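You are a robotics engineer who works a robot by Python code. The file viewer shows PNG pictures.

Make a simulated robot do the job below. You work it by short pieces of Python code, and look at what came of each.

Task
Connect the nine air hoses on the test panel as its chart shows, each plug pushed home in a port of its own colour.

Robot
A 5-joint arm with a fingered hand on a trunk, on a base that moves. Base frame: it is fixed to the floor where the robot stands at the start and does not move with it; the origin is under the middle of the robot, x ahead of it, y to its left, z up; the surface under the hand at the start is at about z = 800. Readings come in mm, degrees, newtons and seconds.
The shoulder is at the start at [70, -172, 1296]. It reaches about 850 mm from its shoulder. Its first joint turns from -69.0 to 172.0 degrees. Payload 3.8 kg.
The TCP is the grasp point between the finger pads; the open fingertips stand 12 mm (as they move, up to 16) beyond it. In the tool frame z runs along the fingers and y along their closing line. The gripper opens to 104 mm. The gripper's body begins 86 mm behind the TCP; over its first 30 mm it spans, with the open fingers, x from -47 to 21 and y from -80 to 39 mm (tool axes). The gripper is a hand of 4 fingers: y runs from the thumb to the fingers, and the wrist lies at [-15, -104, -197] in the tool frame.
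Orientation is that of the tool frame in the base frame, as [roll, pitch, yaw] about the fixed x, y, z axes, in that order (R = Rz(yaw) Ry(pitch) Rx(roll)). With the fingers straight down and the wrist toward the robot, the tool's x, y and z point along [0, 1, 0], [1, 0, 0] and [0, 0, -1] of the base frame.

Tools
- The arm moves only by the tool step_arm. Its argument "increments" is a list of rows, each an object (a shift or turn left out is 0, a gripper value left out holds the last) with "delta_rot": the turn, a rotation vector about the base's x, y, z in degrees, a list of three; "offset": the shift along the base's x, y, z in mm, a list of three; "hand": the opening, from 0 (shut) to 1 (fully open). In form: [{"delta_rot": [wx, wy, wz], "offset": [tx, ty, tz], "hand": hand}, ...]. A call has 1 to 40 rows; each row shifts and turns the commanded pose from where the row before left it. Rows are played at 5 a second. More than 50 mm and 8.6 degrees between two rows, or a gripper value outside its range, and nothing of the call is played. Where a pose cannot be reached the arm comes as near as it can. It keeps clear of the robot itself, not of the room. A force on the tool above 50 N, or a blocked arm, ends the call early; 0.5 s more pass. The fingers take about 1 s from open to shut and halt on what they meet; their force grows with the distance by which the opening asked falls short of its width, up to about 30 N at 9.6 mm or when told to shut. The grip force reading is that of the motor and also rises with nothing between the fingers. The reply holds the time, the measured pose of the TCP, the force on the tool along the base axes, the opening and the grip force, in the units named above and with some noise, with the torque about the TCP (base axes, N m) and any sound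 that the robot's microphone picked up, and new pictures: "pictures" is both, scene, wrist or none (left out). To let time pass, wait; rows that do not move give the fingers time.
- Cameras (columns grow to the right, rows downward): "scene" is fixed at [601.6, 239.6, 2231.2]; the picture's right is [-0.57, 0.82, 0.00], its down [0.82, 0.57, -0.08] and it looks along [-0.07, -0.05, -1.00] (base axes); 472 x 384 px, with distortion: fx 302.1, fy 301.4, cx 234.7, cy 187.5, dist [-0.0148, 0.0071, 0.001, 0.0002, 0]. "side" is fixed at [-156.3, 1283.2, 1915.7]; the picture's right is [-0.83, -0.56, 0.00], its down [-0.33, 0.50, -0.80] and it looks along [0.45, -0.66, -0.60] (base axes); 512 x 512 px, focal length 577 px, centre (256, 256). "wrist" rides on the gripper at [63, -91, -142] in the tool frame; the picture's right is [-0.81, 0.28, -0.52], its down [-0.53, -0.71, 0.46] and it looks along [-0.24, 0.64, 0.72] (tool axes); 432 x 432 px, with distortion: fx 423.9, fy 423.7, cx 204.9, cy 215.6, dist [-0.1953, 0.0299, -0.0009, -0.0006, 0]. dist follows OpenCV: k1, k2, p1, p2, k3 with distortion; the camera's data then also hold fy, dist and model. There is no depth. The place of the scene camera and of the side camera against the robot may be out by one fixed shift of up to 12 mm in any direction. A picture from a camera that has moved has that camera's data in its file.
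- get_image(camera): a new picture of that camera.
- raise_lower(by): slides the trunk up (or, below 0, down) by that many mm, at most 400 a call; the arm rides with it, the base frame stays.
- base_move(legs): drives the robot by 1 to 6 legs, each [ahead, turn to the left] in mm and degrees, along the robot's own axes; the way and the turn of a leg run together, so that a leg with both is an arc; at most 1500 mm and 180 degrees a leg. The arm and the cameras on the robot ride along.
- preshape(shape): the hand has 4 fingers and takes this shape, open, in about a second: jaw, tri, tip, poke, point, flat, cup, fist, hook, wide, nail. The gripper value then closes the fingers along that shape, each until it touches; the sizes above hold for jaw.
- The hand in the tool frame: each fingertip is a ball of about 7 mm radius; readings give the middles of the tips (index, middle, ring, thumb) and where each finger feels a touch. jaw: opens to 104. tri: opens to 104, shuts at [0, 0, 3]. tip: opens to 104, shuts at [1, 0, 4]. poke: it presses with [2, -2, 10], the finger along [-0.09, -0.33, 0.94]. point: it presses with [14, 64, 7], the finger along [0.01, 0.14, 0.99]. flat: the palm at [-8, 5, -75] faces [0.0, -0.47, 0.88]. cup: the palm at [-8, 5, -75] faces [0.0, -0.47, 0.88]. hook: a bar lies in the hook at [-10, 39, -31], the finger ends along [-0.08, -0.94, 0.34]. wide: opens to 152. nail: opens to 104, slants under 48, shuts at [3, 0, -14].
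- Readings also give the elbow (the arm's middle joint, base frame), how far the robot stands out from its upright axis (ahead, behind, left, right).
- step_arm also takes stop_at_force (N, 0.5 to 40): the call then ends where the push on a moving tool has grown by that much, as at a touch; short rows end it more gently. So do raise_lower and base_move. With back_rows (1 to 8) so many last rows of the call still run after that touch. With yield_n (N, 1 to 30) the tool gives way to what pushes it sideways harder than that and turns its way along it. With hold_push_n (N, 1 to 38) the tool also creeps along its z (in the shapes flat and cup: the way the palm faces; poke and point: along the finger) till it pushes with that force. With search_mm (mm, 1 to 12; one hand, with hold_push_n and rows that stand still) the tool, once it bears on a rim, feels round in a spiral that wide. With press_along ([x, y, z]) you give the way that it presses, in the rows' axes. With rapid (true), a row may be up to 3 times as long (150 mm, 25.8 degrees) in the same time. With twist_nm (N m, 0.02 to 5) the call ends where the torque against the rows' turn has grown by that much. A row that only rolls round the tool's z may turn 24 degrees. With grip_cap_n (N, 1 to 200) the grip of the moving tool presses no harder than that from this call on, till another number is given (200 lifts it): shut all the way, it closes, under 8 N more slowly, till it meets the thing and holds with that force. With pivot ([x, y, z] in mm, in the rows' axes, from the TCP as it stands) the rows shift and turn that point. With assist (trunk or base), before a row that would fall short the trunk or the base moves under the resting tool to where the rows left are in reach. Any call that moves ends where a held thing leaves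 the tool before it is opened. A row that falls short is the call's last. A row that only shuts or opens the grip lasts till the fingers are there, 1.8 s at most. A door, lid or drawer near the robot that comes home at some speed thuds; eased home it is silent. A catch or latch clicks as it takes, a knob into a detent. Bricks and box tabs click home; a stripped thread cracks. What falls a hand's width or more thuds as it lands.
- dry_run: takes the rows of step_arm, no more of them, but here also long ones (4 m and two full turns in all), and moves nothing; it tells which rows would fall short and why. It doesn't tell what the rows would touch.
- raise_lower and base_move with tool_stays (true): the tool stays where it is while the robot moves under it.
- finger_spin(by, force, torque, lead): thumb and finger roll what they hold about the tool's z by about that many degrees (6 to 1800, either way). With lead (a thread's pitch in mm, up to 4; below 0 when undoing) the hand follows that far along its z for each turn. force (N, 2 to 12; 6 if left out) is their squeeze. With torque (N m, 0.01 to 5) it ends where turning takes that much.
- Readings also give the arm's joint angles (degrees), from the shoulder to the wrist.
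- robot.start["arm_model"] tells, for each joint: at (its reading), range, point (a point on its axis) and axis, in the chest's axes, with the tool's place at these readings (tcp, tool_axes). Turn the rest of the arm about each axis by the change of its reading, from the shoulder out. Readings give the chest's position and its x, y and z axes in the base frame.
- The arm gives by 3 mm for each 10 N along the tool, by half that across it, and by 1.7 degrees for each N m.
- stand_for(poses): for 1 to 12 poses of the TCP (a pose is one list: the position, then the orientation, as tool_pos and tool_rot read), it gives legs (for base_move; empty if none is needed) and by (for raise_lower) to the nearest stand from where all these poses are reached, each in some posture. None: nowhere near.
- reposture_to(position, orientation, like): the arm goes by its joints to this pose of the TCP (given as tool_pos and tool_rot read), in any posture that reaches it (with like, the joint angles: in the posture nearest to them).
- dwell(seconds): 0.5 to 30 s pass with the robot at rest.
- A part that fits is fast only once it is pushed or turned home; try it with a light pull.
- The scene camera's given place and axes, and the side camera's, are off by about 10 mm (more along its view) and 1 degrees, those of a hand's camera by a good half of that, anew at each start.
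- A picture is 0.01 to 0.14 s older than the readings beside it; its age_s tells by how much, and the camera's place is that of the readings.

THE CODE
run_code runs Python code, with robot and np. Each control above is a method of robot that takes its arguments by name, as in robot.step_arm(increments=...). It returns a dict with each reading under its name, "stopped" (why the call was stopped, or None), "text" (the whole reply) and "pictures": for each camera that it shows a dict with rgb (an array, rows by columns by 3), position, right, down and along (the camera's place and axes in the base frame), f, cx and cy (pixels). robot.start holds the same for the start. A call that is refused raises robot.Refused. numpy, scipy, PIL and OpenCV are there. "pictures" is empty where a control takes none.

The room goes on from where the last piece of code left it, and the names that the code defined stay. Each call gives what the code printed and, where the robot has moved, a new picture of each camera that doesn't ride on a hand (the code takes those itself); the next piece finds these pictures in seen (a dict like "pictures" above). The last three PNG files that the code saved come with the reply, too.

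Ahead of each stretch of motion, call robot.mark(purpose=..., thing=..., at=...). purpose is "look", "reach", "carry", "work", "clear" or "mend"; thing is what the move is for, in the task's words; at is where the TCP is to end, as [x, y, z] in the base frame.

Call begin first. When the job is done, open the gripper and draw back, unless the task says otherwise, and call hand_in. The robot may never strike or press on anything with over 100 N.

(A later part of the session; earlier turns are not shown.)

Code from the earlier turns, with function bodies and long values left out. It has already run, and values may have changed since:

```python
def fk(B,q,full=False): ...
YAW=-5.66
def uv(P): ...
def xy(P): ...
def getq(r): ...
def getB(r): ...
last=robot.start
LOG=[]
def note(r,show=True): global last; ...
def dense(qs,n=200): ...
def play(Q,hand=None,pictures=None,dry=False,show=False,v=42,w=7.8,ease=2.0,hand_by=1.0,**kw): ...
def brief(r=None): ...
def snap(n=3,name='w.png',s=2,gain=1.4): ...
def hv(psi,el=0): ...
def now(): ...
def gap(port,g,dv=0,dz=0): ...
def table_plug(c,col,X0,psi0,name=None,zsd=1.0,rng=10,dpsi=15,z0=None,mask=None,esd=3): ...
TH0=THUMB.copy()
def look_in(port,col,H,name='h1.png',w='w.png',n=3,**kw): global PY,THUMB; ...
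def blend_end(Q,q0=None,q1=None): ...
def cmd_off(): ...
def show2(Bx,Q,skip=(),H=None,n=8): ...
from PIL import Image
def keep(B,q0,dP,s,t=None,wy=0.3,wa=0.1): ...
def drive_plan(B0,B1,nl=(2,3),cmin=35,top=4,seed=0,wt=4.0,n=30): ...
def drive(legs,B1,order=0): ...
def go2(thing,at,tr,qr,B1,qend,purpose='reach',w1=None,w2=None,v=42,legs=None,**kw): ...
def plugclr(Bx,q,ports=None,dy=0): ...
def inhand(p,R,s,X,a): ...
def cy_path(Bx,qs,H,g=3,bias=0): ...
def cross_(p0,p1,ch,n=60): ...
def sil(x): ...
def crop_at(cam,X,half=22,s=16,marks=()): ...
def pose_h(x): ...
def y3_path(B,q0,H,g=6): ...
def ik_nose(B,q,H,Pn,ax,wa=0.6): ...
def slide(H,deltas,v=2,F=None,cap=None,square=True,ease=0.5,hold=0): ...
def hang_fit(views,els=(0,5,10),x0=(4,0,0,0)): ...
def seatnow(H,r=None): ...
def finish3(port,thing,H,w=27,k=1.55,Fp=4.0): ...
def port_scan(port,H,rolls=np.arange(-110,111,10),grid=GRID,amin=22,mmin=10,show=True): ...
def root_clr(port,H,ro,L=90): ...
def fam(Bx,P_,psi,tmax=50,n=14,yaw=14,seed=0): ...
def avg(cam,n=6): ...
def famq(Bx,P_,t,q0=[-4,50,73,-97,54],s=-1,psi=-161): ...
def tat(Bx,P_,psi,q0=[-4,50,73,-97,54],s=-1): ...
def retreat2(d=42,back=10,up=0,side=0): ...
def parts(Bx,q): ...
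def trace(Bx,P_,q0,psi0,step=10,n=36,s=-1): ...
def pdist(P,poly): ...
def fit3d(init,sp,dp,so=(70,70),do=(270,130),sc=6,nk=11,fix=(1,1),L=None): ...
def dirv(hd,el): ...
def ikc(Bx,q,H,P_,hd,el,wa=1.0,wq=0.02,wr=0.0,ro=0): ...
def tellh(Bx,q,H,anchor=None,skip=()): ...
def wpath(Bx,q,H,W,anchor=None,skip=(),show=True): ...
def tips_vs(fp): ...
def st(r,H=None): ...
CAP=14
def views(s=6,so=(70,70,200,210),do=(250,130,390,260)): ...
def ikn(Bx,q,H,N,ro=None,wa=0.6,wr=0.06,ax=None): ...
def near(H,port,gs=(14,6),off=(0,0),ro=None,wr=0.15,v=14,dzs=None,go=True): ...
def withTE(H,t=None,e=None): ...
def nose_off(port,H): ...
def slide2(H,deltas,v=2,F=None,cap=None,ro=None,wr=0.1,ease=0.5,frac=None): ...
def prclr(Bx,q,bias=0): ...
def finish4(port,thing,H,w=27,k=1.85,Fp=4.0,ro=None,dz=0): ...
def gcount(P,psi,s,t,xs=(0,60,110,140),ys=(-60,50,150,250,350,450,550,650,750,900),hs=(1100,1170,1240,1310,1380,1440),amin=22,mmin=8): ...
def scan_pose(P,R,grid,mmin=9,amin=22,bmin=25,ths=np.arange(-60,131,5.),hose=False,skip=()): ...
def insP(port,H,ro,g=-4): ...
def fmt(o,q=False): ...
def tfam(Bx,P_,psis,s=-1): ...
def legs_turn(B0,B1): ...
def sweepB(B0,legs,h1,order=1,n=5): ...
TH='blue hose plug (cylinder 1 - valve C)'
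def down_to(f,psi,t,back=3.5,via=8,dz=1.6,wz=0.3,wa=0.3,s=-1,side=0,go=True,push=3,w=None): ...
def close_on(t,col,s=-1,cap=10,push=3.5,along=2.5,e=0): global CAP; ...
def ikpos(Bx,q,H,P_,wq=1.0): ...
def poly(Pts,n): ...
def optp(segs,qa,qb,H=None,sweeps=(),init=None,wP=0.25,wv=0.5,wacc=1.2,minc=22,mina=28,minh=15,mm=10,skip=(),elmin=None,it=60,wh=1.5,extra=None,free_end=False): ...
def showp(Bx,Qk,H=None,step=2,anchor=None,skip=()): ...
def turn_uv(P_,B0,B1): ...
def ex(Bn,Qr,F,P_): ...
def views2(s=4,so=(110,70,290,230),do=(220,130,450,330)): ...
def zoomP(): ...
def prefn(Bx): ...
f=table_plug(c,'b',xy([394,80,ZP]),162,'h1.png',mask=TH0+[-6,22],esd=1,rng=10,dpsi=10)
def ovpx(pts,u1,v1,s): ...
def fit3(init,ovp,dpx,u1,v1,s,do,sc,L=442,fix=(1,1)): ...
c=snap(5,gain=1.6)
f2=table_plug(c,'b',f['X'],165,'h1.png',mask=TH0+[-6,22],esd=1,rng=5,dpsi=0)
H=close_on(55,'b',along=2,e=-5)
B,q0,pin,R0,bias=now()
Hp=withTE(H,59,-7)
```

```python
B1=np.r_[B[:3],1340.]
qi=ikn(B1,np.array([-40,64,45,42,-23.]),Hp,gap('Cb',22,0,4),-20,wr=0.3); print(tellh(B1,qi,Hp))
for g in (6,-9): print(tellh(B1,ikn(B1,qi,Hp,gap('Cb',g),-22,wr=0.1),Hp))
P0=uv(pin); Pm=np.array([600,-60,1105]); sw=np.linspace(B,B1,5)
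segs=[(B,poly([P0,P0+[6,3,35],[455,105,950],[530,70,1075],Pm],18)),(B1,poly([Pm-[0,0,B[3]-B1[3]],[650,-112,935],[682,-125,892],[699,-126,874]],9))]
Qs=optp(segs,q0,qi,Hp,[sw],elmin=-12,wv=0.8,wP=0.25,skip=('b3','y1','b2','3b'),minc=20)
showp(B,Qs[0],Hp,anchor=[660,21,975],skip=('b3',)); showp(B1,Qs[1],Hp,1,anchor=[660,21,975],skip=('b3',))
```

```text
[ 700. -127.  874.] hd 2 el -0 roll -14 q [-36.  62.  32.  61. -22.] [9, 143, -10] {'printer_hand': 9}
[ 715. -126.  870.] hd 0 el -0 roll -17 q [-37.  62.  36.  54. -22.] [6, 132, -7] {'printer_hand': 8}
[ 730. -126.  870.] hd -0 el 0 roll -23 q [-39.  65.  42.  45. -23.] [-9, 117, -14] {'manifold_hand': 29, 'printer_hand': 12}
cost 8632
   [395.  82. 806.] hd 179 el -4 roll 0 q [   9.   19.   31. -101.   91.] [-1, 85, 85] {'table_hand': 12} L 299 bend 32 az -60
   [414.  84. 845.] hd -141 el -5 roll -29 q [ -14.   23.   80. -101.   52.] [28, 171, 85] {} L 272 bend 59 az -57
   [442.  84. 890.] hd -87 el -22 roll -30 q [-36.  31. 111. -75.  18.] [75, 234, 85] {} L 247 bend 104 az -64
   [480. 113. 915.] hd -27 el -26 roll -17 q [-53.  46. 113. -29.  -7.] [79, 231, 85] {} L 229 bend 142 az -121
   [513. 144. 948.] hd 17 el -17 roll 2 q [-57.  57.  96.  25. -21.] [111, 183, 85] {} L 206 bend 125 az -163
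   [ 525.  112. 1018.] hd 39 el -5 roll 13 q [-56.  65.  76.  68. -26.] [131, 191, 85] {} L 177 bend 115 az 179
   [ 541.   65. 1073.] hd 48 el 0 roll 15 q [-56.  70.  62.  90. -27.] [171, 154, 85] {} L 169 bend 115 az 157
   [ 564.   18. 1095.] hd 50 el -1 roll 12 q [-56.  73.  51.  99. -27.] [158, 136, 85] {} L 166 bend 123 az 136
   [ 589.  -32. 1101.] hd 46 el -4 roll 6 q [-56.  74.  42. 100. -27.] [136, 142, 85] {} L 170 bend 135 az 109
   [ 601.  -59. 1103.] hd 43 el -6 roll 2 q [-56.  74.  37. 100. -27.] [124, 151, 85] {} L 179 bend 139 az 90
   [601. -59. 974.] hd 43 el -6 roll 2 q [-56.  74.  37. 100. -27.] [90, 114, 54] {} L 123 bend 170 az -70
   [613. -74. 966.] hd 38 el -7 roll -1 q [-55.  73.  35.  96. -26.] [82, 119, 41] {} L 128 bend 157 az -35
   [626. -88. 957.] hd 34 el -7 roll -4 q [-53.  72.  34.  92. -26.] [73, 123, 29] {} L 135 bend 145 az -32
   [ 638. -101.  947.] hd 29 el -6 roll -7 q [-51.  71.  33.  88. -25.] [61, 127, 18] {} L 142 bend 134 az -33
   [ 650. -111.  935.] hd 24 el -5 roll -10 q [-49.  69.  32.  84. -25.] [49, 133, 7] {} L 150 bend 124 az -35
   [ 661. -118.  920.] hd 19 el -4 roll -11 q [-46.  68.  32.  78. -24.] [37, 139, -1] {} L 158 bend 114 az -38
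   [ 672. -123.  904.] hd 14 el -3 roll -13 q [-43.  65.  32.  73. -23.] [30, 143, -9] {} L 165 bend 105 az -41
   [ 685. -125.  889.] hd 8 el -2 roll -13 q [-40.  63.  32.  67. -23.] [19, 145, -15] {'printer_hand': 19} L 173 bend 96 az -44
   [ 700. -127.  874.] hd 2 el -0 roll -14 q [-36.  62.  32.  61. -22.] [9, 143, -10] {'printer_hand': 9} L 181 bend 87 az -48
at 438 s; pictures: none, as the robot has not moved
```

```python
B1=np.r_[B[:2],26.5,1292.]
qi=ikn(B1,np.array([-40,74,55,42,-20.]),Hp,gap('Cb',22,0,4),-20,wr=0.3); print(tellh(B1,qi,Hp))
for g in (6,-9): print(tellh(B1,ikn(B1,qi,Hp,gap('Cb',g),-22,wr=0.1),Hp))
Pm=np.array([625,15,1140]); Pm2=turn_uv(Pm,B,B1); print(Pm2); sw=sweepB(B,[[0,B1[2]-B[2]]],B1[3],0,4)
segs=[(B,poly([P0,P0+[6,3,35],[455,110,950],[540,90,1075],Pm],18)),(B1,poly([Pm2,[660,-112,928],[685,-125,892],[699,-126,874]],8))]
Qs=optp(segs,q0,qi,Hp,[sw],elmin=-12,wv=0.9,wP=0.2,skip=('b3','y1','b2','3b'),minc=20)
showp(B,Qs[0],Hp,anchor=[660,21,975],skip=('b3',)); showp(B1,Qs[1],Hp,1,anchor=[660,21,975],skip=('b3',))
```

```text
[ 700. -127.  874.] hd 4 el -1 roll -12 q [-39.  72.  50.  54. -17.] [12, 140, -13] {'printer_hand': 12}
[ 715. -126.  870.] hd 0 el -0 roll -15 q [-38.  72.  53.  46. -16.] [6, 131, -9] {'printer_hand': 9}
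[ 730. -126.  870.] hd -0 el 0 roll -24 q [-42.  76.  60.  34. -18.] [-9, 117, -13] {'manifold_hand': 29, 'printer_hand': 12}
[575.19 -72.01 963.1 ]
cost 8969
   [395.  82. 806.] hd 179 el -4 roll 0 q [   9.   19.   31. -101.   91.] [-1, 85, 85] {'table_hand': 12} L 299 bend 32 az -60
   [414.  84. 840.] hd -149 el -3 roll -25 q [ -10.   22.   72. -104.   58.] [24, 156, 85] {} L 273 bend 54 az -57
   [440.  83. 881.] hd -106 el -17 roll -32 q [-29.  28. 104. -87.  29.] [63, 222, 85] {} L 246 bend 89 az -58
   [480.  96. 919.] hd -53 el -24 roll -23 q [-46.  41. 117. -54.   4.] [64, 247, 85] {} L 219 bend 135 az -87
   [511. 139. 936.] hd -5 el -23 roll -11 q [-56.  56. 110. -10. -13.] [103, 220, 85] {} L 211 bend 137 az -155
   [538. 151. 976.] hd 26 el -14 roll 4 q [-56.  65.  92.  35. -20.] [136, 197, 85] {} L 187 bend 113 az -174
   [ 555.  116. 1037.] hd 44 el -8 roll 12 q [-56.  72.  75.  69. -22.] [156, 150, 85] {} L 159 bend 106 az 168
   [ 579.   73. 1087.] hd 52 el -6 roll 13 q [-56.  78.  62.  88. -22.] [135, 111, 85] {} L 153 bend 107 az 145
   [ 611.   36. 1119.] hd 53 el -6 roll 10 q [-55.  81.  51.  97. -21.] [114, 105, 85] {} L 159 bend 110 az 120
   [ 629.   20. 1131.] hd 52 el -6 roll 7 q [-54.  82.  46.  99. -21.] [101, 111, 85] {} L 167 bend 112 az 108
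   [580. -68. 955.] hd 43 el -6 roll 7 q [-54.  82.  46.  99. -21.] [69, 128, 47] {} L 145 bend 166 az -94
   [602. -79. 951.] hd 39 el -6 roll 3 q [-52.  82.  45.  95. -21.] [67, 123, 38] {} L 140 bend 157 az -51
   [623. -90. 946.] hd 34 el -6 roll -1 q [-50.  82.  44.  90. -20.] [63, 121, 23] {} L 139 bend 145 az -35
   [ 643. -100.  939.] hd 29 el -5 roll -4 q [-48.  81.  44.  85. -20.] [54, 121, 9] {} L 142 bend 132 az -32
   [ 659. -110.  927.] hd 24 el -4 roll -7 q [-46.  79.  44.  78. -19.] [42, 125, -4] {} L 150 bend 119 az -33
   [ 673. -119.  911.] hd 17 el -3 roll -9 q [-44.  77.  45.  71. -18.] [33, 132, -13] {} L 160 bend 108 az -37
   [ 686. -125.  892.] hd 11 el -2 roll -11 q [-42.  74.  47.  63. -17.] [23, 138, -12] {'printer_hand': 23} L 171 bend 98 az -41
   [ 700. -127.  874.] hd 4 el -1 roll -12 q [-39.  72.  50.  54. -17.] [12, 140, -13] {'printer_hand': 12} L 181 bend 88 az -46
at 438 s; pictures: none, as the robot has not moved
```

```python
B1=np.r_[B[:3],1340.]
qi=ikn(B1,np.array([-40,64,45,42,-23.]),Hp,gap('Cb',22,0,4),-20,wr=0.3)
Pm=np.array([615,-55,1095]); sw=np.linspace(B,B1,5)
segs=[(B,poly([P0,P0+[4,2,35],[455,108,950],[540,75,1065],Pm],18)),(B1,poly([Pm-[0,0,B[3]-B1[3]],[657,-112,930],[684,-125,892],[699,-126,874]],9))]
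Qs=optp(segs,q0,qi,Hp,[sw],elmin=-12,wv=0.8,wP=0.25,skip=('b3','y1','b2','3b'),minc=20)
showp(B,Qs[0][:5],Hp,1,skip=('b3',))
ql=keep(B,q0,[0,0,9],-1)
robot.mark(purpose='carry',thing=TH,at=[float(x) for x in gap('Cb',31).round(0)])
r=play(dense([q0,ql]+list(Qs[0][2:]),200),v=36,grip_cap_n=CAP,ease=2.5); brief(); st(r,H)
views2(); c=snap(2,gain=1.5)
```

```text
cost 8322
   [395.  82. 806.] hd 179 el -4 roll 0 q [   9.   19.   31. -101.   91.] [-1, 85, 85] {'table_hand': 12}
   [404.  81. 824.] hd -164 el -0 roll -15 q [  -2.   21.   56. -105.   72.] [11, 121, 85] {'table_hand': 21}
   [411.  83. 846.] hd -143 el -4 roll -29 q [ -13.   22.   79. -103.   53.] [30, 169, 85] {}
   [422.  85. 869.] hd -119 el -13 roll -34 q [-24.  25.  98. -94.  36.] [52, 211, 85] {}
   [438.  85. 893.] hd -91 el -20 roll -31 q [-35.  30. 111. -79.  20.] [77, 237, 85] {}
t 446.2 tcp uv [ 609.5  -59.7 1095.6] B [  96.9  266.5   35.9 1468.9] q [-55.6  74.7  39.3  94.3 -26.7] F uv [-0.3  0.1  0.2] w 13.2 gf 6.5 bias [-1.  -1.3 -0. ] [ 0.1  0.1 -0. ] stopped None
t 446.2 F [-0.3, 0.1, 0.2] w 13.2 gf 6.5 tips [1.4, 11.5, 2.6] [0.1, -12.2, 1.9] touch [[1.0, 6.8, 3.3], None, None, [0.0, -7.5, 4.7]] z 1093.1 [ 0.7 -0.1]
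at 446 s; pictures: scene, side, sd.png, sc.png, w.png
```

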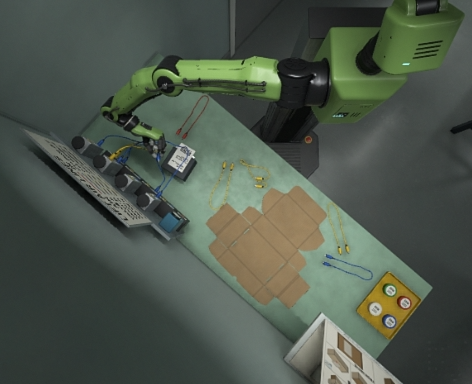

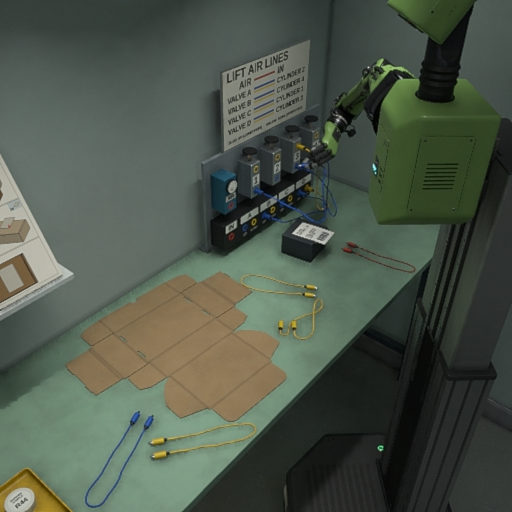

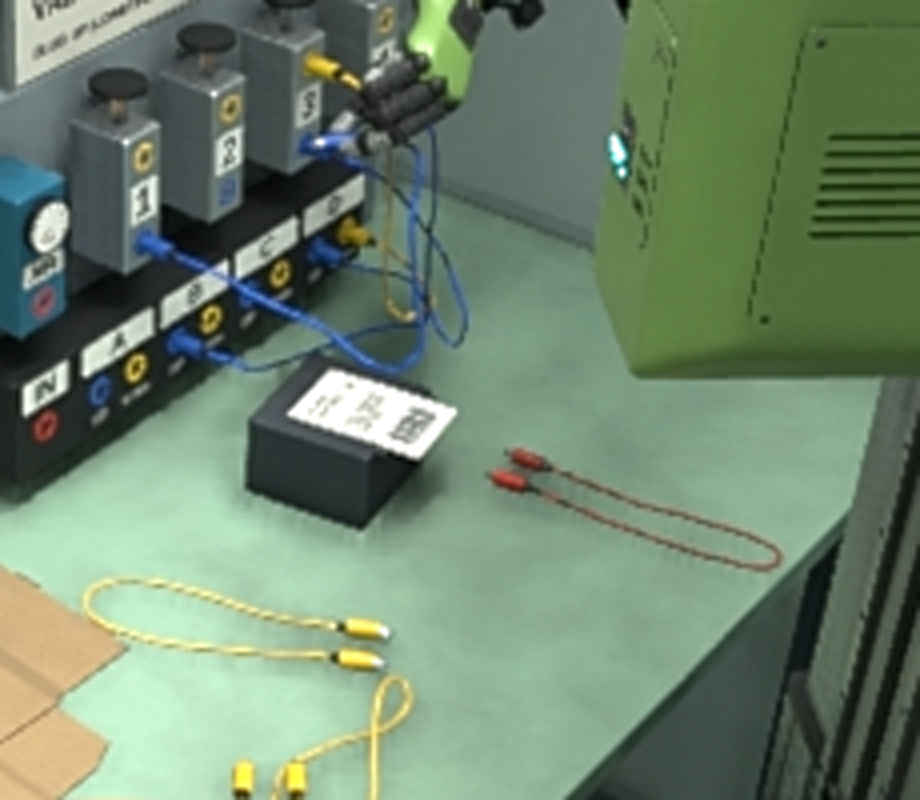

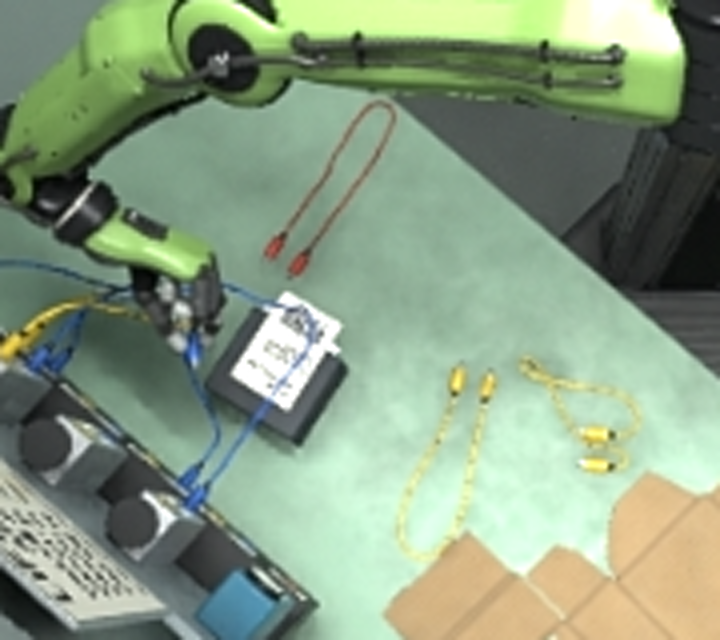

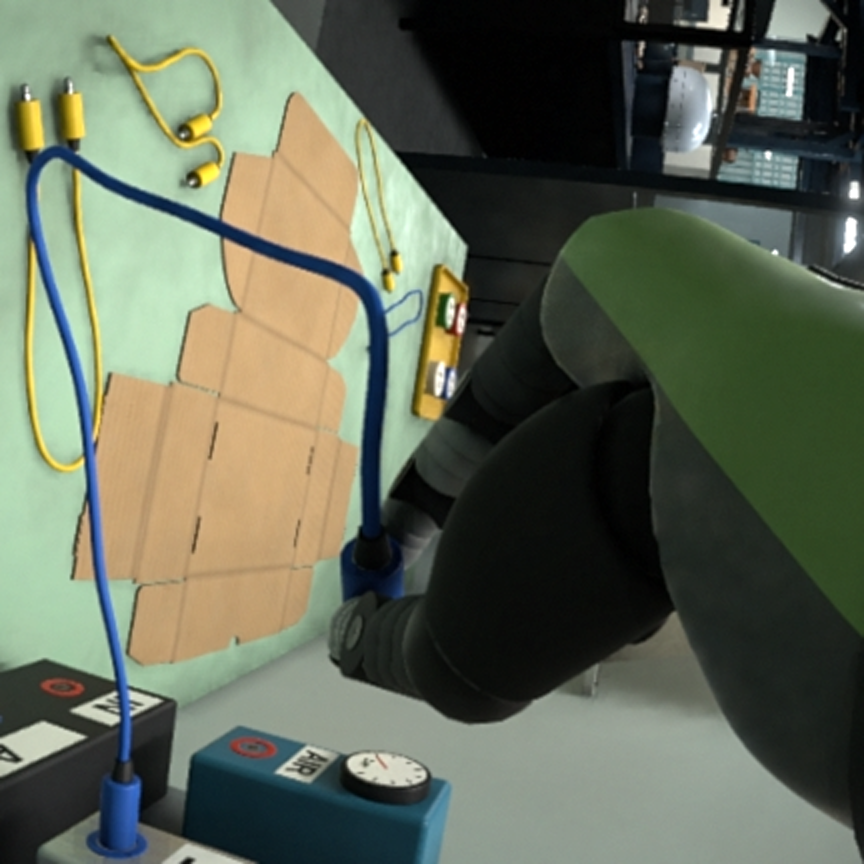

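```python
H=look_in(None,'b',H,sx=2,st=4,se=5,dts=(0,),rng=2.4)
r=note(robot.raise_lower(by=round(float(B1[3]-getB(last)[3]),1)),False); brief()
B,q0,pin,R0,bias=now(); qi=ikn(B,qi,H,gap('Cb',22,0,5),-22,wr=0.3); print(tellh(B,qi,H))
Q=blend_end(dense(list(Qs[1]),100),q0,qi); show2(B,Q,('b3',),H)
r=play(Q,v=22,grip_cap_n=CAP,ease=2); brief(); st(r,H)
H=look_in('Cb','b',H,sx=2,st=4,se=5,dts=(0,),rng=2.4); Image.open('w.png').save('w1.png'); views(6,(80,90,220,210),(240,130,380,260))
```

```text
in hand [ 0.1  -0.08  6.9  57.09 -7.53] sd [0.36 0.51 0.9  0.45 1.21] 64 69 0.34
rings {}
plug centre from the tips middle: along 4.2, outward 2.0; tips apart 23.7 w 13.2 gf 6.5 [[1.0, 6.8, 3.3], None, None, [0.0, -7.5, 4.7]]
   e from the tips 0.3
t 448.2 tcp uv [610.2 -59.7 966.7] B [  95.8  266.    35.9 1341.1] q [-55.6  74.7  39.2  94.4 -26.7] F uv [-1.1 -0.5  0. ] w 13.3 gf 6.6 bias [ 0.9 -0.5 -1.4] [0.1 0.1 0. ] stopped None
[ 700. -127.  875.] hd 3 el -0 roll -15 q [-39.  63.  36.  58. -20.] [12, 136, -7] {'printer_hand': 12}
hand [81. 69. 56. 43. 33. 30. 20. 12.] min 12 arm min 107 hoses [ 48.  30.  15.   3.  -6. -14. -17.  -7.] min -19 margin 10
    [[611, -57, 966], [626, -80, 954], [640, -98, 943], [652, -111, 930], [662, -118, 916], [673, -123, 902], [684, -125, 889], [696, -127, 877]]
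    nose heading/elev [(40, -4), (34, -5), (28, -5), (23, -4), (17, -3), (12, -2), (7, -1), (2, 0)]
t 450.5 tcp uv [ 693.8 -127.7  877.9] B [  96.1  265.9   35.9 1341.1] q [-39.2  63.3  35.7  58.1 -20.3] F uv [-0.1 -0.3 -0.4] w 10.6 gf 6.3 bias [ 0.7 -0.1 -0.8] [-0.  -0.1  0. ] stopped None
t 450.5 F [-0.1, -0.3, -0.4] w 10.6 gf 6.3 tips [1.0, 12.7, 3.8] [0.1, -12.2, 1.9] touch [[1.1, 7.3, 4.0], None, None, [1.6, -6.8, 4.7]] z 875.8 [1.5 1.1]
in hand [-0.25 -0.04  7.44 56.51 -8.09] sd [0.49 0.53 1.02 0.62 1.67] 32 35 0.28
rings {'Cy': ([-0.1, 0.3], 11.62, 34)}
plug centre from the tips middle: along 4.3, outward 1.8; tips apart 25.0 w 10.6 gf 6.3 [[1.1, 7.3, 4.0], None, None, [1.6, -6.8, 4.7]]
   e from the tips -2.5
nose-port uv [-22.6  -0.7   4.2] axis off deg [2.4 0.2]
at 450 s; pictures: scene, side, w1.png, sd.png, sc.png
```

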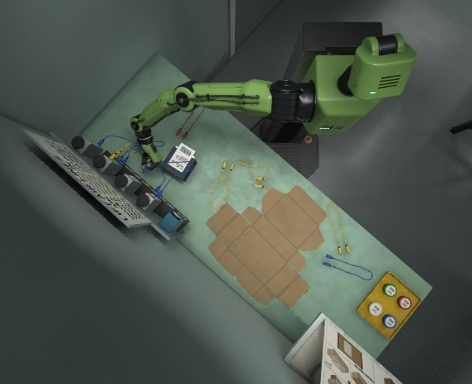

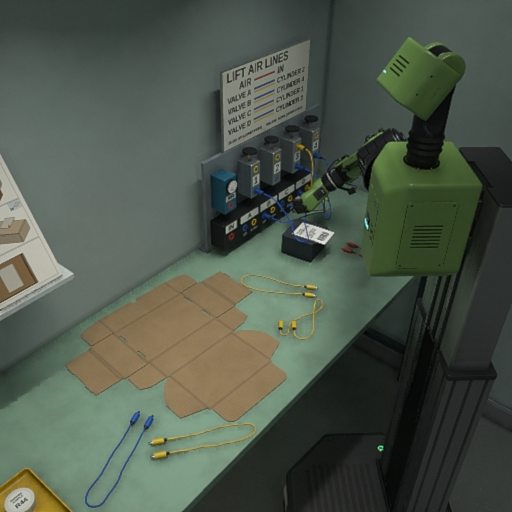

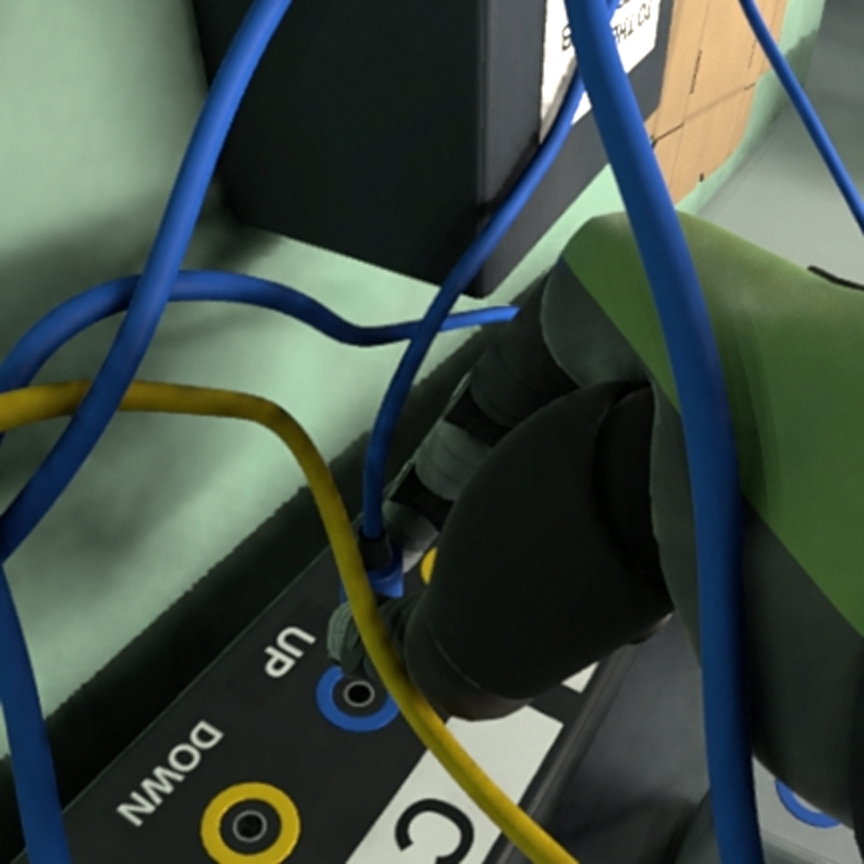

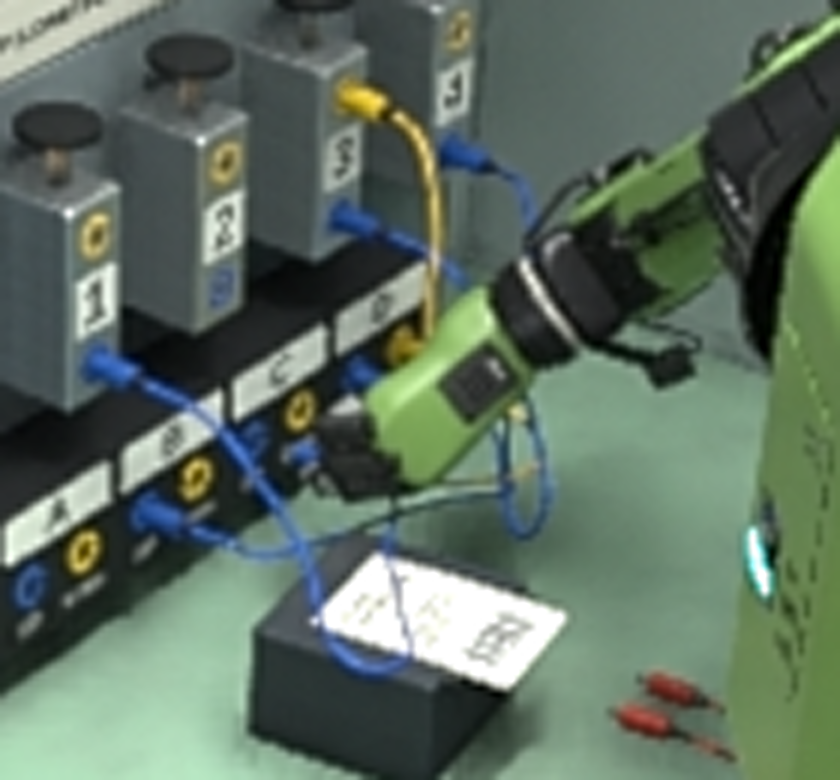

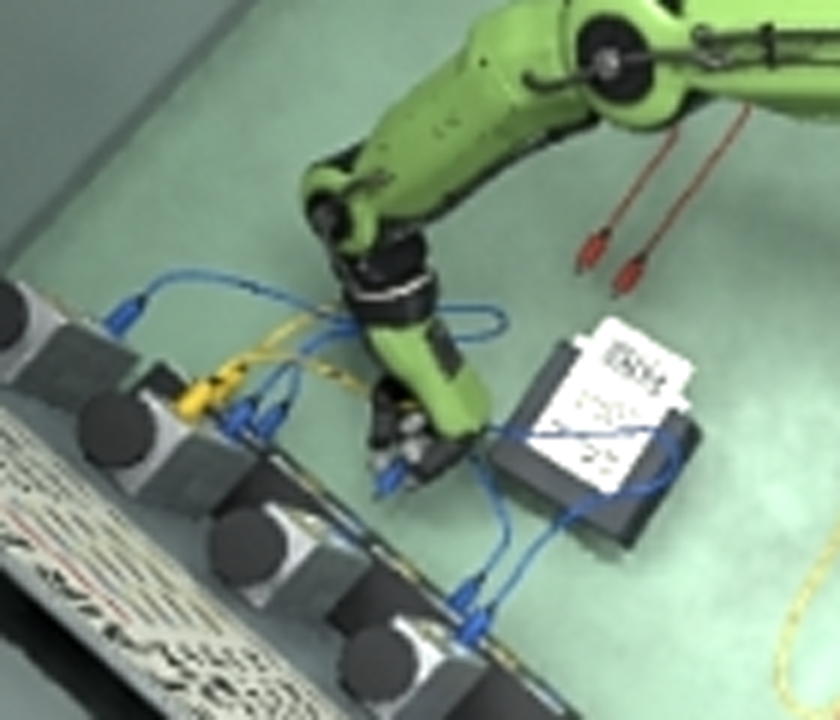

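```python
near(H,'Cb',(13,6),(0,0.3),-20,dzs=(1.5,0),wr=0.08)
Hx=look_in('Cb','b',H,sx=2,st=3,se=3,dts=(0,),rng=2.4)
```

```text
[ 708. -126.  872.] hd 0 el -0 roll -16 q [-39.  63.  37.  55. -19.] [9, 131, -3] {'printer_hand': 9}
[ 715. -126.  871.] hd 0 el -0 roll -19 q [-40.  65.  40.  50. -19.] [6, 124, -9] {'printer_hand': 10}
t 451.4 tcp uv [ 708.5 -124.9  874.6] B [  96.   265.7   35.9 1341.1] q [-39.8  64.6  39.9  50.2 -19.3] F uv [ 0.3  0.  -0.4] w 10.6 gf 5.7 bias [-0.7  0.3 -0.7] [ 0.   0.1 -0.1] stopped None
t 451.4 F [0.3, 0.0, -0.4] w 10.6 gf 5.7 tips [1.0, 12.7, 3.8] [0.1, -12.2, 1.9] touch [[1.2, 6.8, 4.1], None, None, [0.5, -7.2, 3.9]] z 872.5 [0.9 1.1]
in hand [ 0.12 -0.15  8.1  58.39 -9.04] sd [0.41 0.51 0.95 0.58 1.26] 57 67 0.32
rings {'Cy': ([0.1, 0.5], 11.61, 41)}
plug centre from the tips middle: along 4.7, outward 2.4; tips apart 25.0 w 10.6 gf 5.7 [[1.2, 6.8, 4.1], None, None, [0.5, -7.2, 3.9]]
   e from the tips -2.6
nose-port uv [-7.1 -0.3 -0.4] axis off deg [-1.5 -1.5]
at 452 s; pictures: scene, side, w.png, h1.png
```

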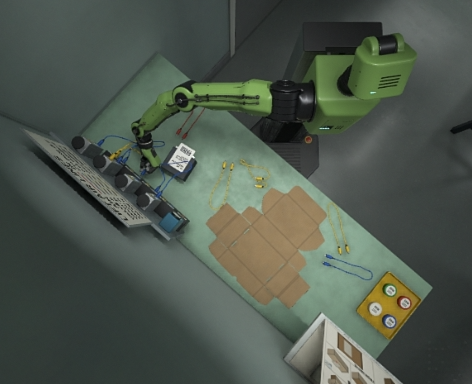

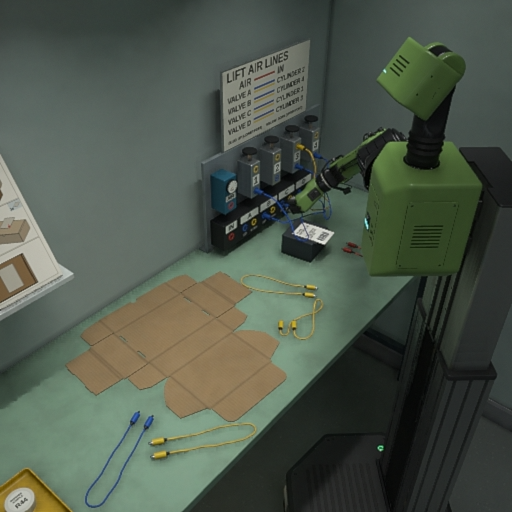

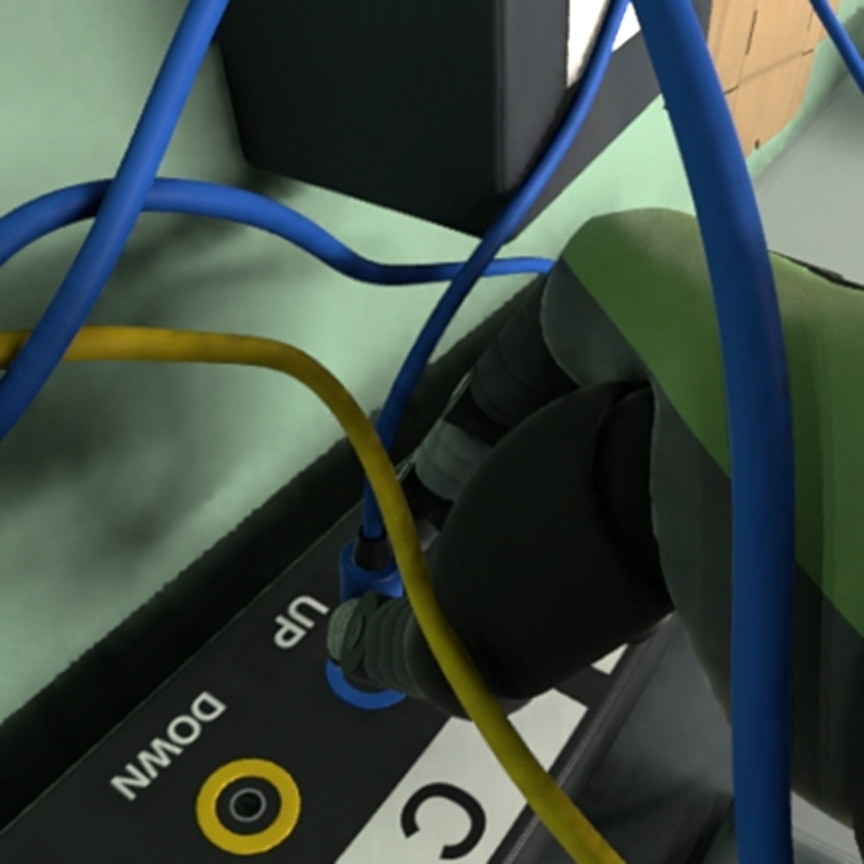

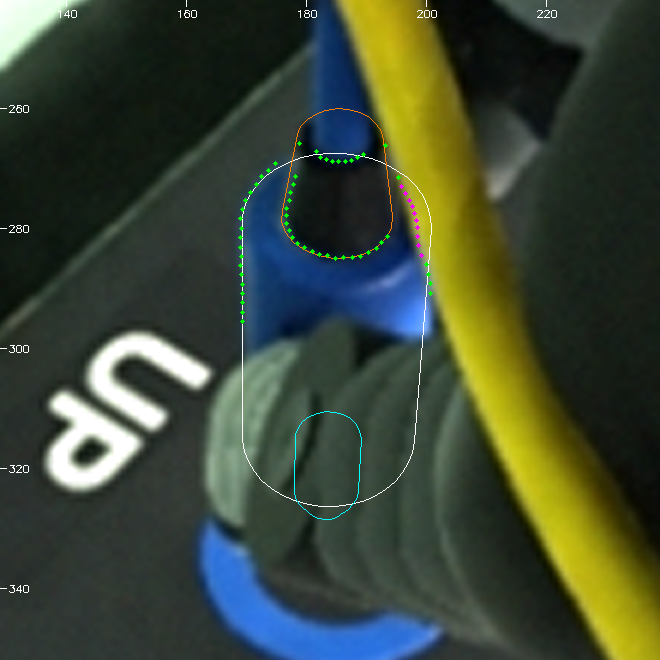

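```python
H=Hx; d=nose_off('Cb',H)-[0,0.1,0.5]; print(d)
robot.mark(purpose='work',thing=TH,at=[float(x) for x in gap('Cb',18).round(0)])
r=slide2(H,[(-d[0]-3,-d[1],-d[2]),(-d[0]+6,-d[1],-d[2])],v=3,F=5,cap=12,wr=0.08)
print(nose_off('Cb',H)); Hx=look_in('Cb','b',H,n=2,sx=2,st=4,se=4,dts=(0,),rng=2.4)
```

```text
[-6.07 -0.43 -0.9 ]
t 452.8 tcp uv [ 719.8 -125.3  874.1] B [  95.7  266.5   35.9 1340.5] q [-41.7  66.2  44.4  42.7 -22.6] F uv [-4.3  0.7  0.1] w 9.8 gf 11.5 bias [ 0.3 -1.3  0.8] [-0.1 -0.2  0. ] stopped None
   heard None
t 452.8 F [-4.2, 1.1, 0.1] w 9.8 gf 11.5 tips [1.0, 12.7, 3.8] [1.1, -12.0, 2.8] touch [[1.7, 6.8, 3.7], None, None, [1.9, -6.8, 4.0]] z 871.6 [0.9 0.9]
[ 4.98 -0.11 -0.56]
in hand [ 1.82  0.11  6.61 58.05 -9.13] sd [0.34 0.51 0.87 0.43 1.13] 64 71 0.33
rings {'Cy': ([-0.0, 0.6], 11.61, 48)}
plug centre from the tips middle: along 2.4, outward 2.4; tips apart 24.7 w 9.8 gf 11.5 [[1.7, 6.8, 3.7], None, None, [1.9, -6.8, 4.0]]
   e from the tips -2.1
nose-port uv [ 1.8 -0.4 -1. ] axis off deg [-0.4  0.3]
at 453 s; pictures: scene, side, w.png, h1.png
```

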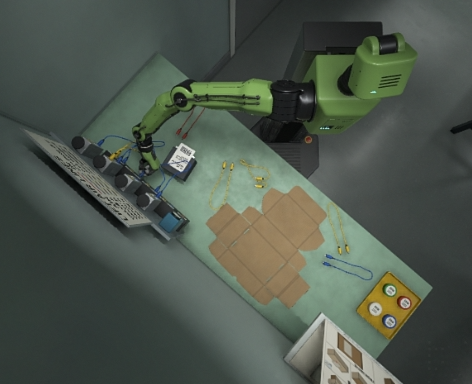

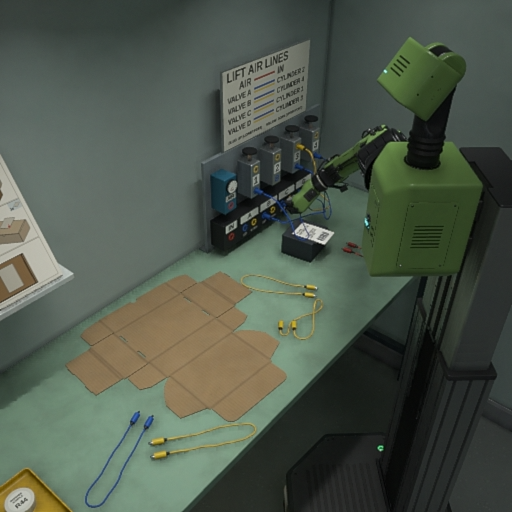

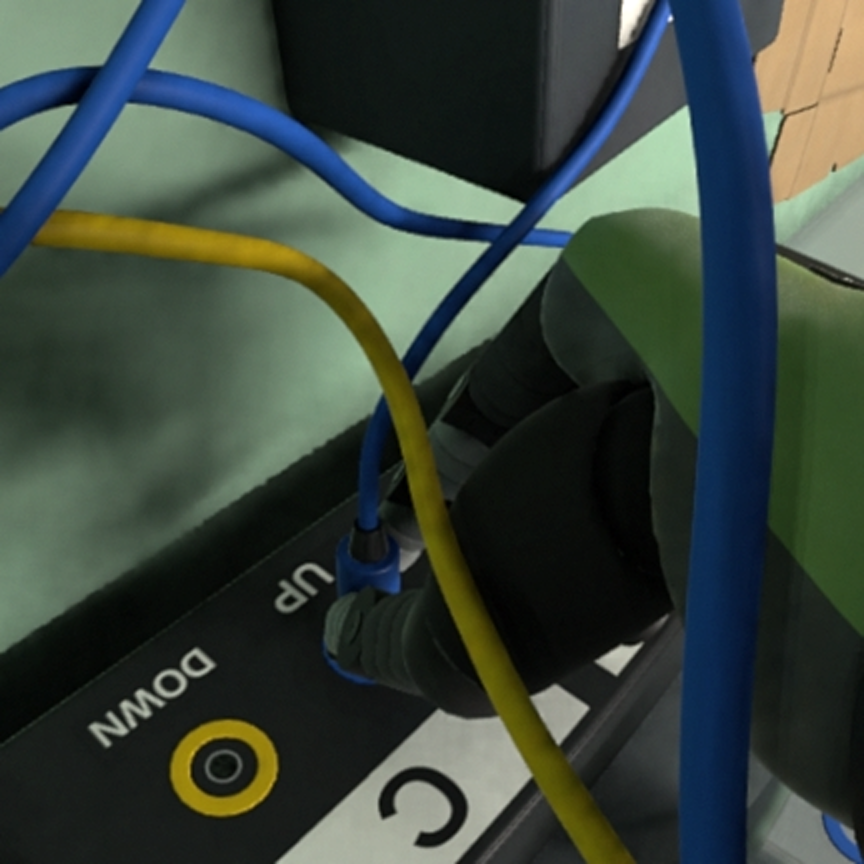

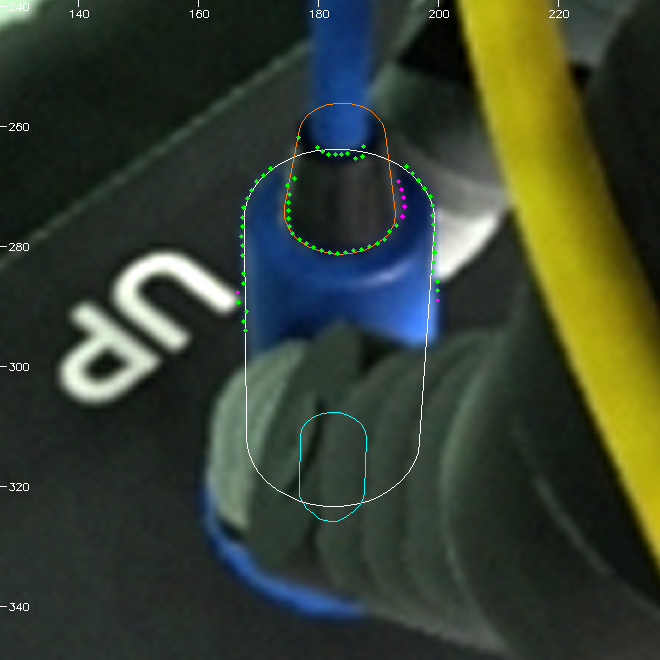

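```python
H=Hx
r=slide2(H,[(3,0,0.2),(14,0,0.3)],v=2.4,F=17,cap=24,wr=0.15,frac=(0.3,0.6))
print(nose_off('Cb',H)); c=snap(2,gain=1.6)
if r.get('heard') and 'snap' in str(r.get('heard')): finish4('Cb',TH,H,Fp=4.6)
```

```text
STOPPED stopped in row 6: the force on the tool changed by as much as was asked; the commanded pose now lies on the row's line, as far along as the tool got
t 454.7 tcp uv [ 723.  -125.5  872.3] B [  92.1  268.1   35.9 1340.1] q [-43.7  67.5  49.   34.2 -24.1] F uv [-10.2  -0.1   8.7] w 8.0 gf 23.6 bias [ 1.  -1.1  3.8] [-0.1 -0.2  0. ] stopped stopped in row 6: the force on the tool changed by as much as was asked; the commanded pose now lies on the row's line, as far along as the tool got
   heard None
t 454.7 F [-10.2, 0.9, 8.7] w 8.0 gf 23.6 tips [1.2, 10.8, 4.0] [1.9, -10.5, 1.4] touch [[1.8, 8.1, 4.0], None, None, [1.9, -6.0, 4.0]] z 868.9 [0.9 2.6]
[ 5.79 -1.5  -3.5 ]
at 455 s; pictures: scene, side, w.png
```

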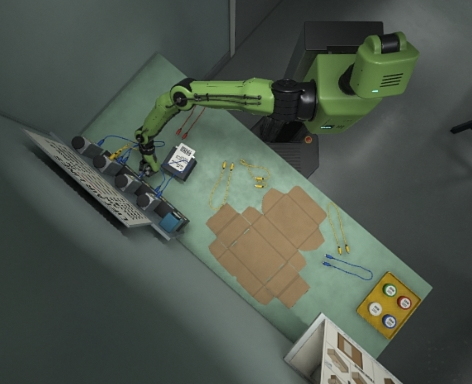

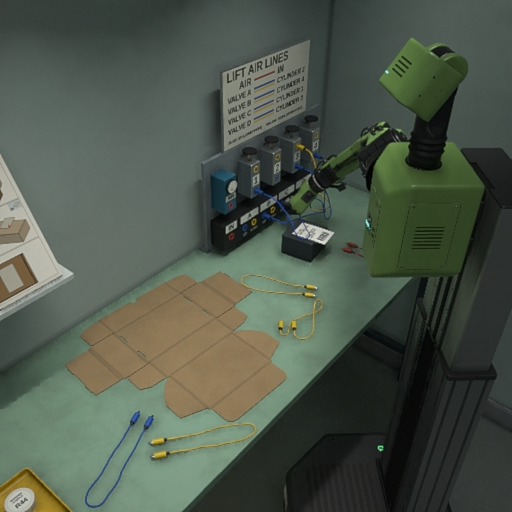

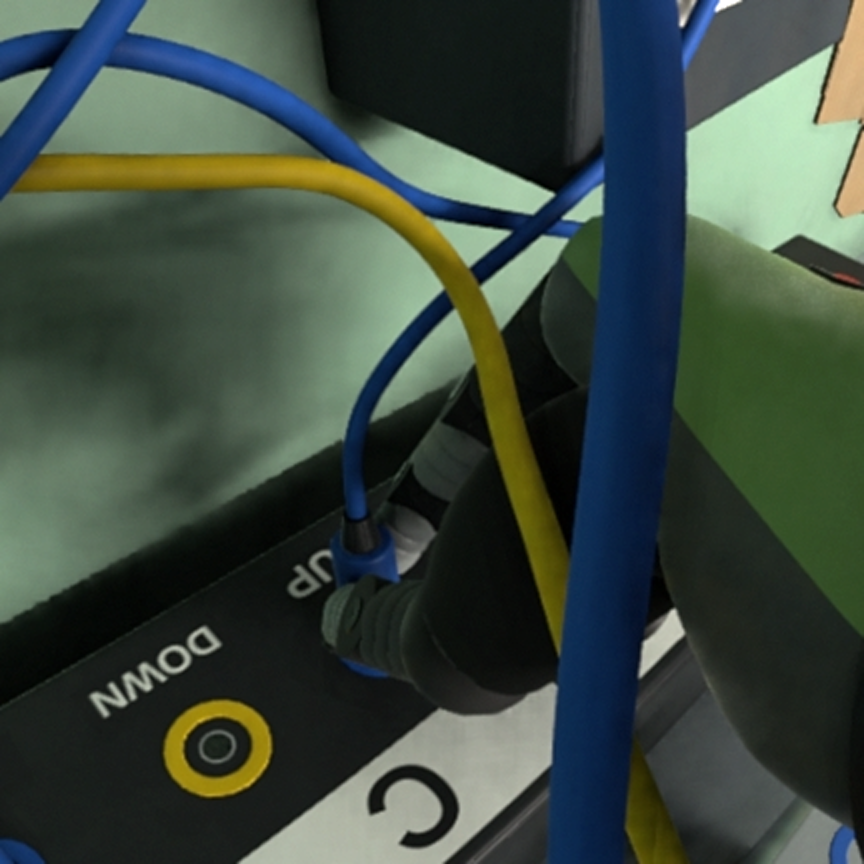

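```python
B,q0,pin,R0,bias=now(); print(tellh(B,q0,H),cmd_off(),last.get('ft_torque'))
Hx=look_in('Cb','b',H,n=3,sx=2,st=6,se=4,dts=(0,-5),rng=2.4)
print(last['text'])
```

```text
[ 727. -126.  864.] hd -1 el 0 roll -31 q [-44.  68.  49.  34. -24.] [-5, 115, -4] {'printer_hand': 5} [ 4.94 -0.59 -2.23] [-0.02, -0.05, -0.04]
in hand [ 2.73  0.81  5.41 51.31 -9.12] sd [0.34 0.51 0.84 0.53 1.28] 74 74 0.34
rings {'Cy': ([0.4, -1.0], 11.68, 48)}
plug centre from the tips middle: along 1.3, outward 2.6; tips apart 21.5 w 8.0 gf 23.6 [[1.8, 8.1, 4.0], None, None, [1.9, -6.0, 4.0]]
   e from the tips -6.6
nose-port uv [ 3.1  0.1 -1.8] axis off deg [2.4 6.3]
time_s: 454.7
tool_pos: [707.2, -196.0, 872.3]
tool_rot: [-135.1, 43.6, -141.9]
ft_force: [-10.2, 0.9, 8.7]
ft_torque: [-0.02, -0.05, -0.04]
gripper_width: 8.0
grasp_force: 23.6
shape: tip
fingertips: [[1.2, 10.8, 4.0], [-8.4, -3.1, -59.5], [-24.6, -4.6, -65.4], [1.9, -10.5, 1.4]]
touch: [[1.8, 8.1, 4.0], -, -, [1.9, -6.0, 4.0]]
joint angles: [-43.7, 67.5, 0.0, 49.0, 0.0, 34.2, -24.1]
elbow: [381.4, -124.0, 1224.9]
joints allow a turn about the tool's z of: [0.0, 0.0]
trunk travel left (down, up): [-793.0, 147.0]
robot x, y, heading: [99.1, 266.3, 35.9]
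stands out: [272.0, 272.0, 309.0, 754.0]
chest position: [92.1, 268.1, 1340.1]
chest axes: [[0.8099, 0.5866, 0.002], [-0.5866, 0.8099, -0.0027], [-0.0032, 0.001, 1.0]]
stopped in row 6: the force on the tool changed by as much as was asked; the commanded pose now lies on the row's line, as far along as the tool got
at 455 s; pictures: scene, side, w.png, h1.png
```

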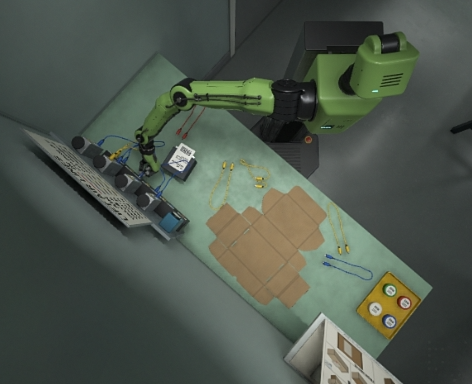

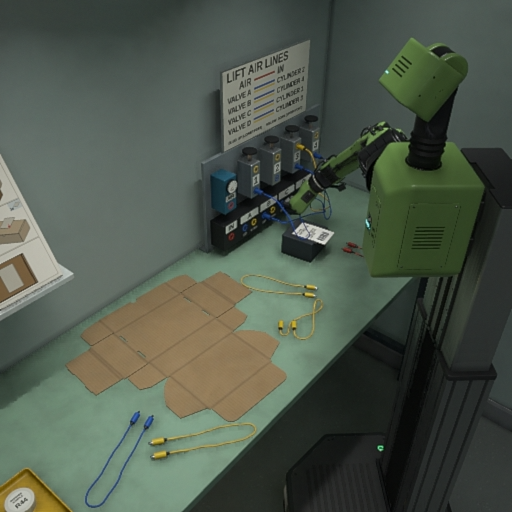

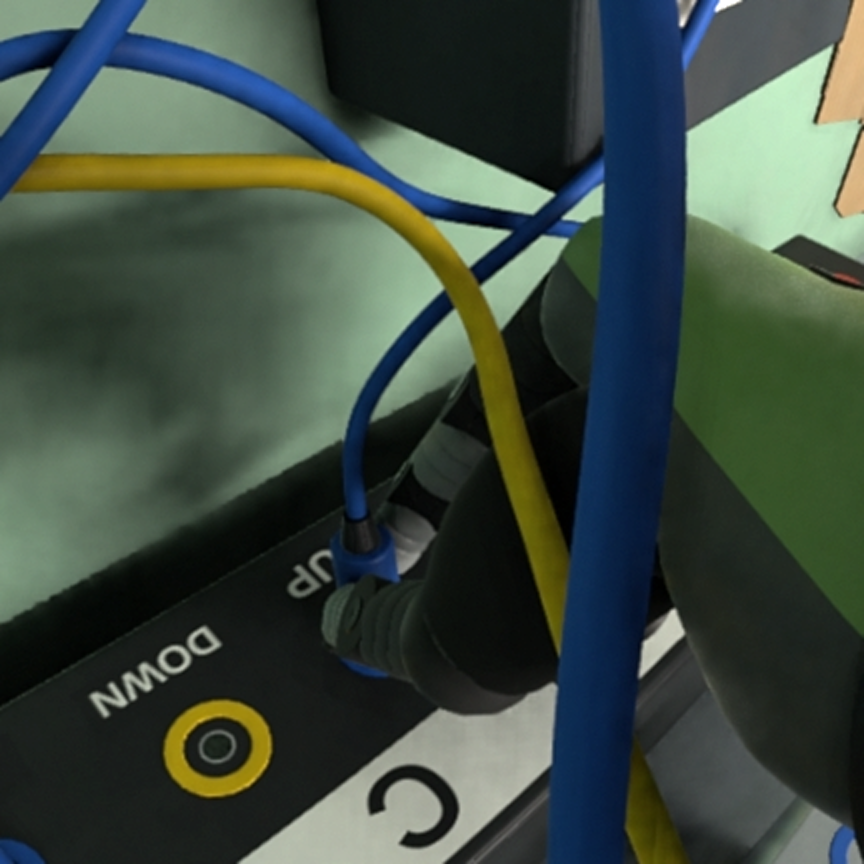

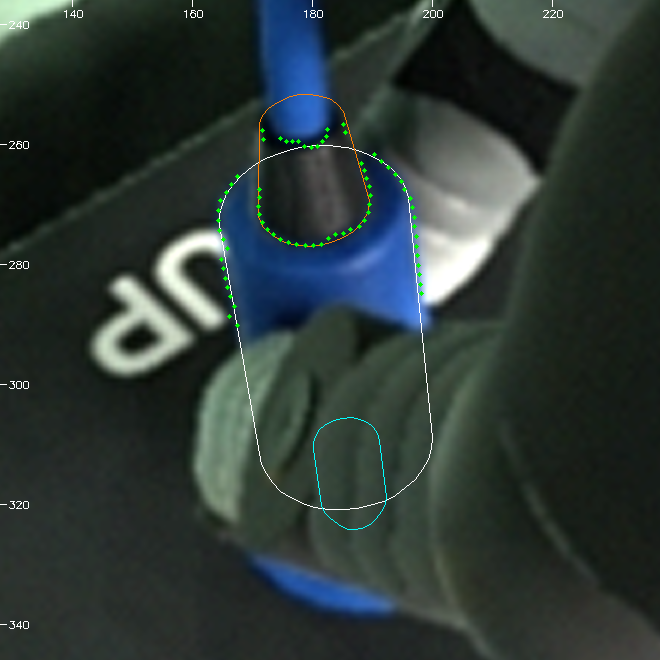

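```python
print(type(LOG),len(LOG),type(LOG[-1])); 
r0=LOG[-2]; print(r0['time_s'] if isinstance(r0,dict) else r0)
Bp,qp_=getB(r0),getq(r0); p,R=fk(Bp,qp_)[:2]; N0=p+R@(H['X']+H['a']*22.3); print('start tcp fk',uv(p).round(1),'meas',uv(r0['tool_pos']).round(1))
qq=qp_; ro=np.degrees(np.arcsin(R[2,1])); a0=R@H['a']
for d,f_ in zip([(3,0,0.2),(14,0,0.3)],(0.3,0.6)):
    ax=a0*(1-f_)+hv(YAW)*f_; qq=ikn(Bp,qq,H,N0+xy(d),ro,wr=0.15,ax=ax/np.linalg.norm(ax)); print(qq.round(1),uv(fk(Bp,qq)[0]).round(1),tellh(Bp,qq,H))
print('now fk',uv(fk(Bp,q0)[0]).round(1),uv(fk(B,q0)[0]).round(1))
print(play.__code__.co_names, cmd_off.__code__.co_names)
```

```text
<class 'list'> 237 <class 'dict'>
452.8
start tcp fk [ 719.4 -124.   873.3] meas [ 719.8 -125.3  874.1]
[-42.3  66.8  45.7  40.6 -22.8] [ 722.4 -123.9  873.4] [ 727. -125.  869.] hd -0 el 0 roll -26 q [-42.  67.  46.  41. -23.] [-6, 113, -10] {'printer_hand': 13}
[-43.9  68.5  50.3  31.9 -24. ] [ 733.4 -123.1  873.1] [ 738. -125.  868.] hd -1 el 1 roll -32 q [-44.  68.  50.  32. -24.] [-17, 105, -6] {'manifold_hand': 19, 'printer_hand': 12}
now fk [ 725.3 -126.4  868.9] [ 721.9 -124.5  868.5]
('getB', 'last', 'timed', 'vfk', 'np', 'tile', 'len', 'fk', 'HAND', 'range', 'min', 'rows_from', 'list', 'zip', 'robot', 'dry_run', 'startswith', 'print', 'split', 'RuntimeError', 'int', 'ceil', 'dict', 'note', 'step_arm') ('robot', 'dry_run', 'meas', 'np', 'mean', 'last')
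at 455 s; pictures: none, as the robot has not moved
```

```python
def jac(Bx,q):
    return np.array([(fk(Bx,q+np.eye(5)[i]*0.05)[0]-fk(Bx,q-np.eye(5)[i]*0.05)[0])/0.1 for i in range(5)]).T   # mm per degree
J=jac(B,q0); Fb=np.array(last['ft_force']); tau=J.T@Fb*57.3/1000; print('tau',tau.round(2)); 
qpl=np.array([-42.3,66.8,45.7,40.6,-22.8])*0.2+np.array([-43.9,68.5,50.3,31.9,-24.])*0.8; print('dq',(q0-qpl).round(2))
print(uv(J.T).round(1))
print('tau for 10 N push',(J.T@xy([-10,0,0])*57.3/1000).round(2))
```

```text
tau [-2.29 -1.03 -0.48  0.66  0.06]
dq [-0.12 -0.66 -0.38  0.56 -0.34]
[[ 6.2  5.5  2.7]
 [ 7.8  1.5  7.1]
 [-0.4  8.5 -1.3]
 [-0.9  3.8  0.3]
 [-0.5 -0.1 -0.4]]
tau for 10 N push [-3.53 -4.47  0.22  0.54  0.28]
at 455 s; pictures: none, as the robot has not moved
```

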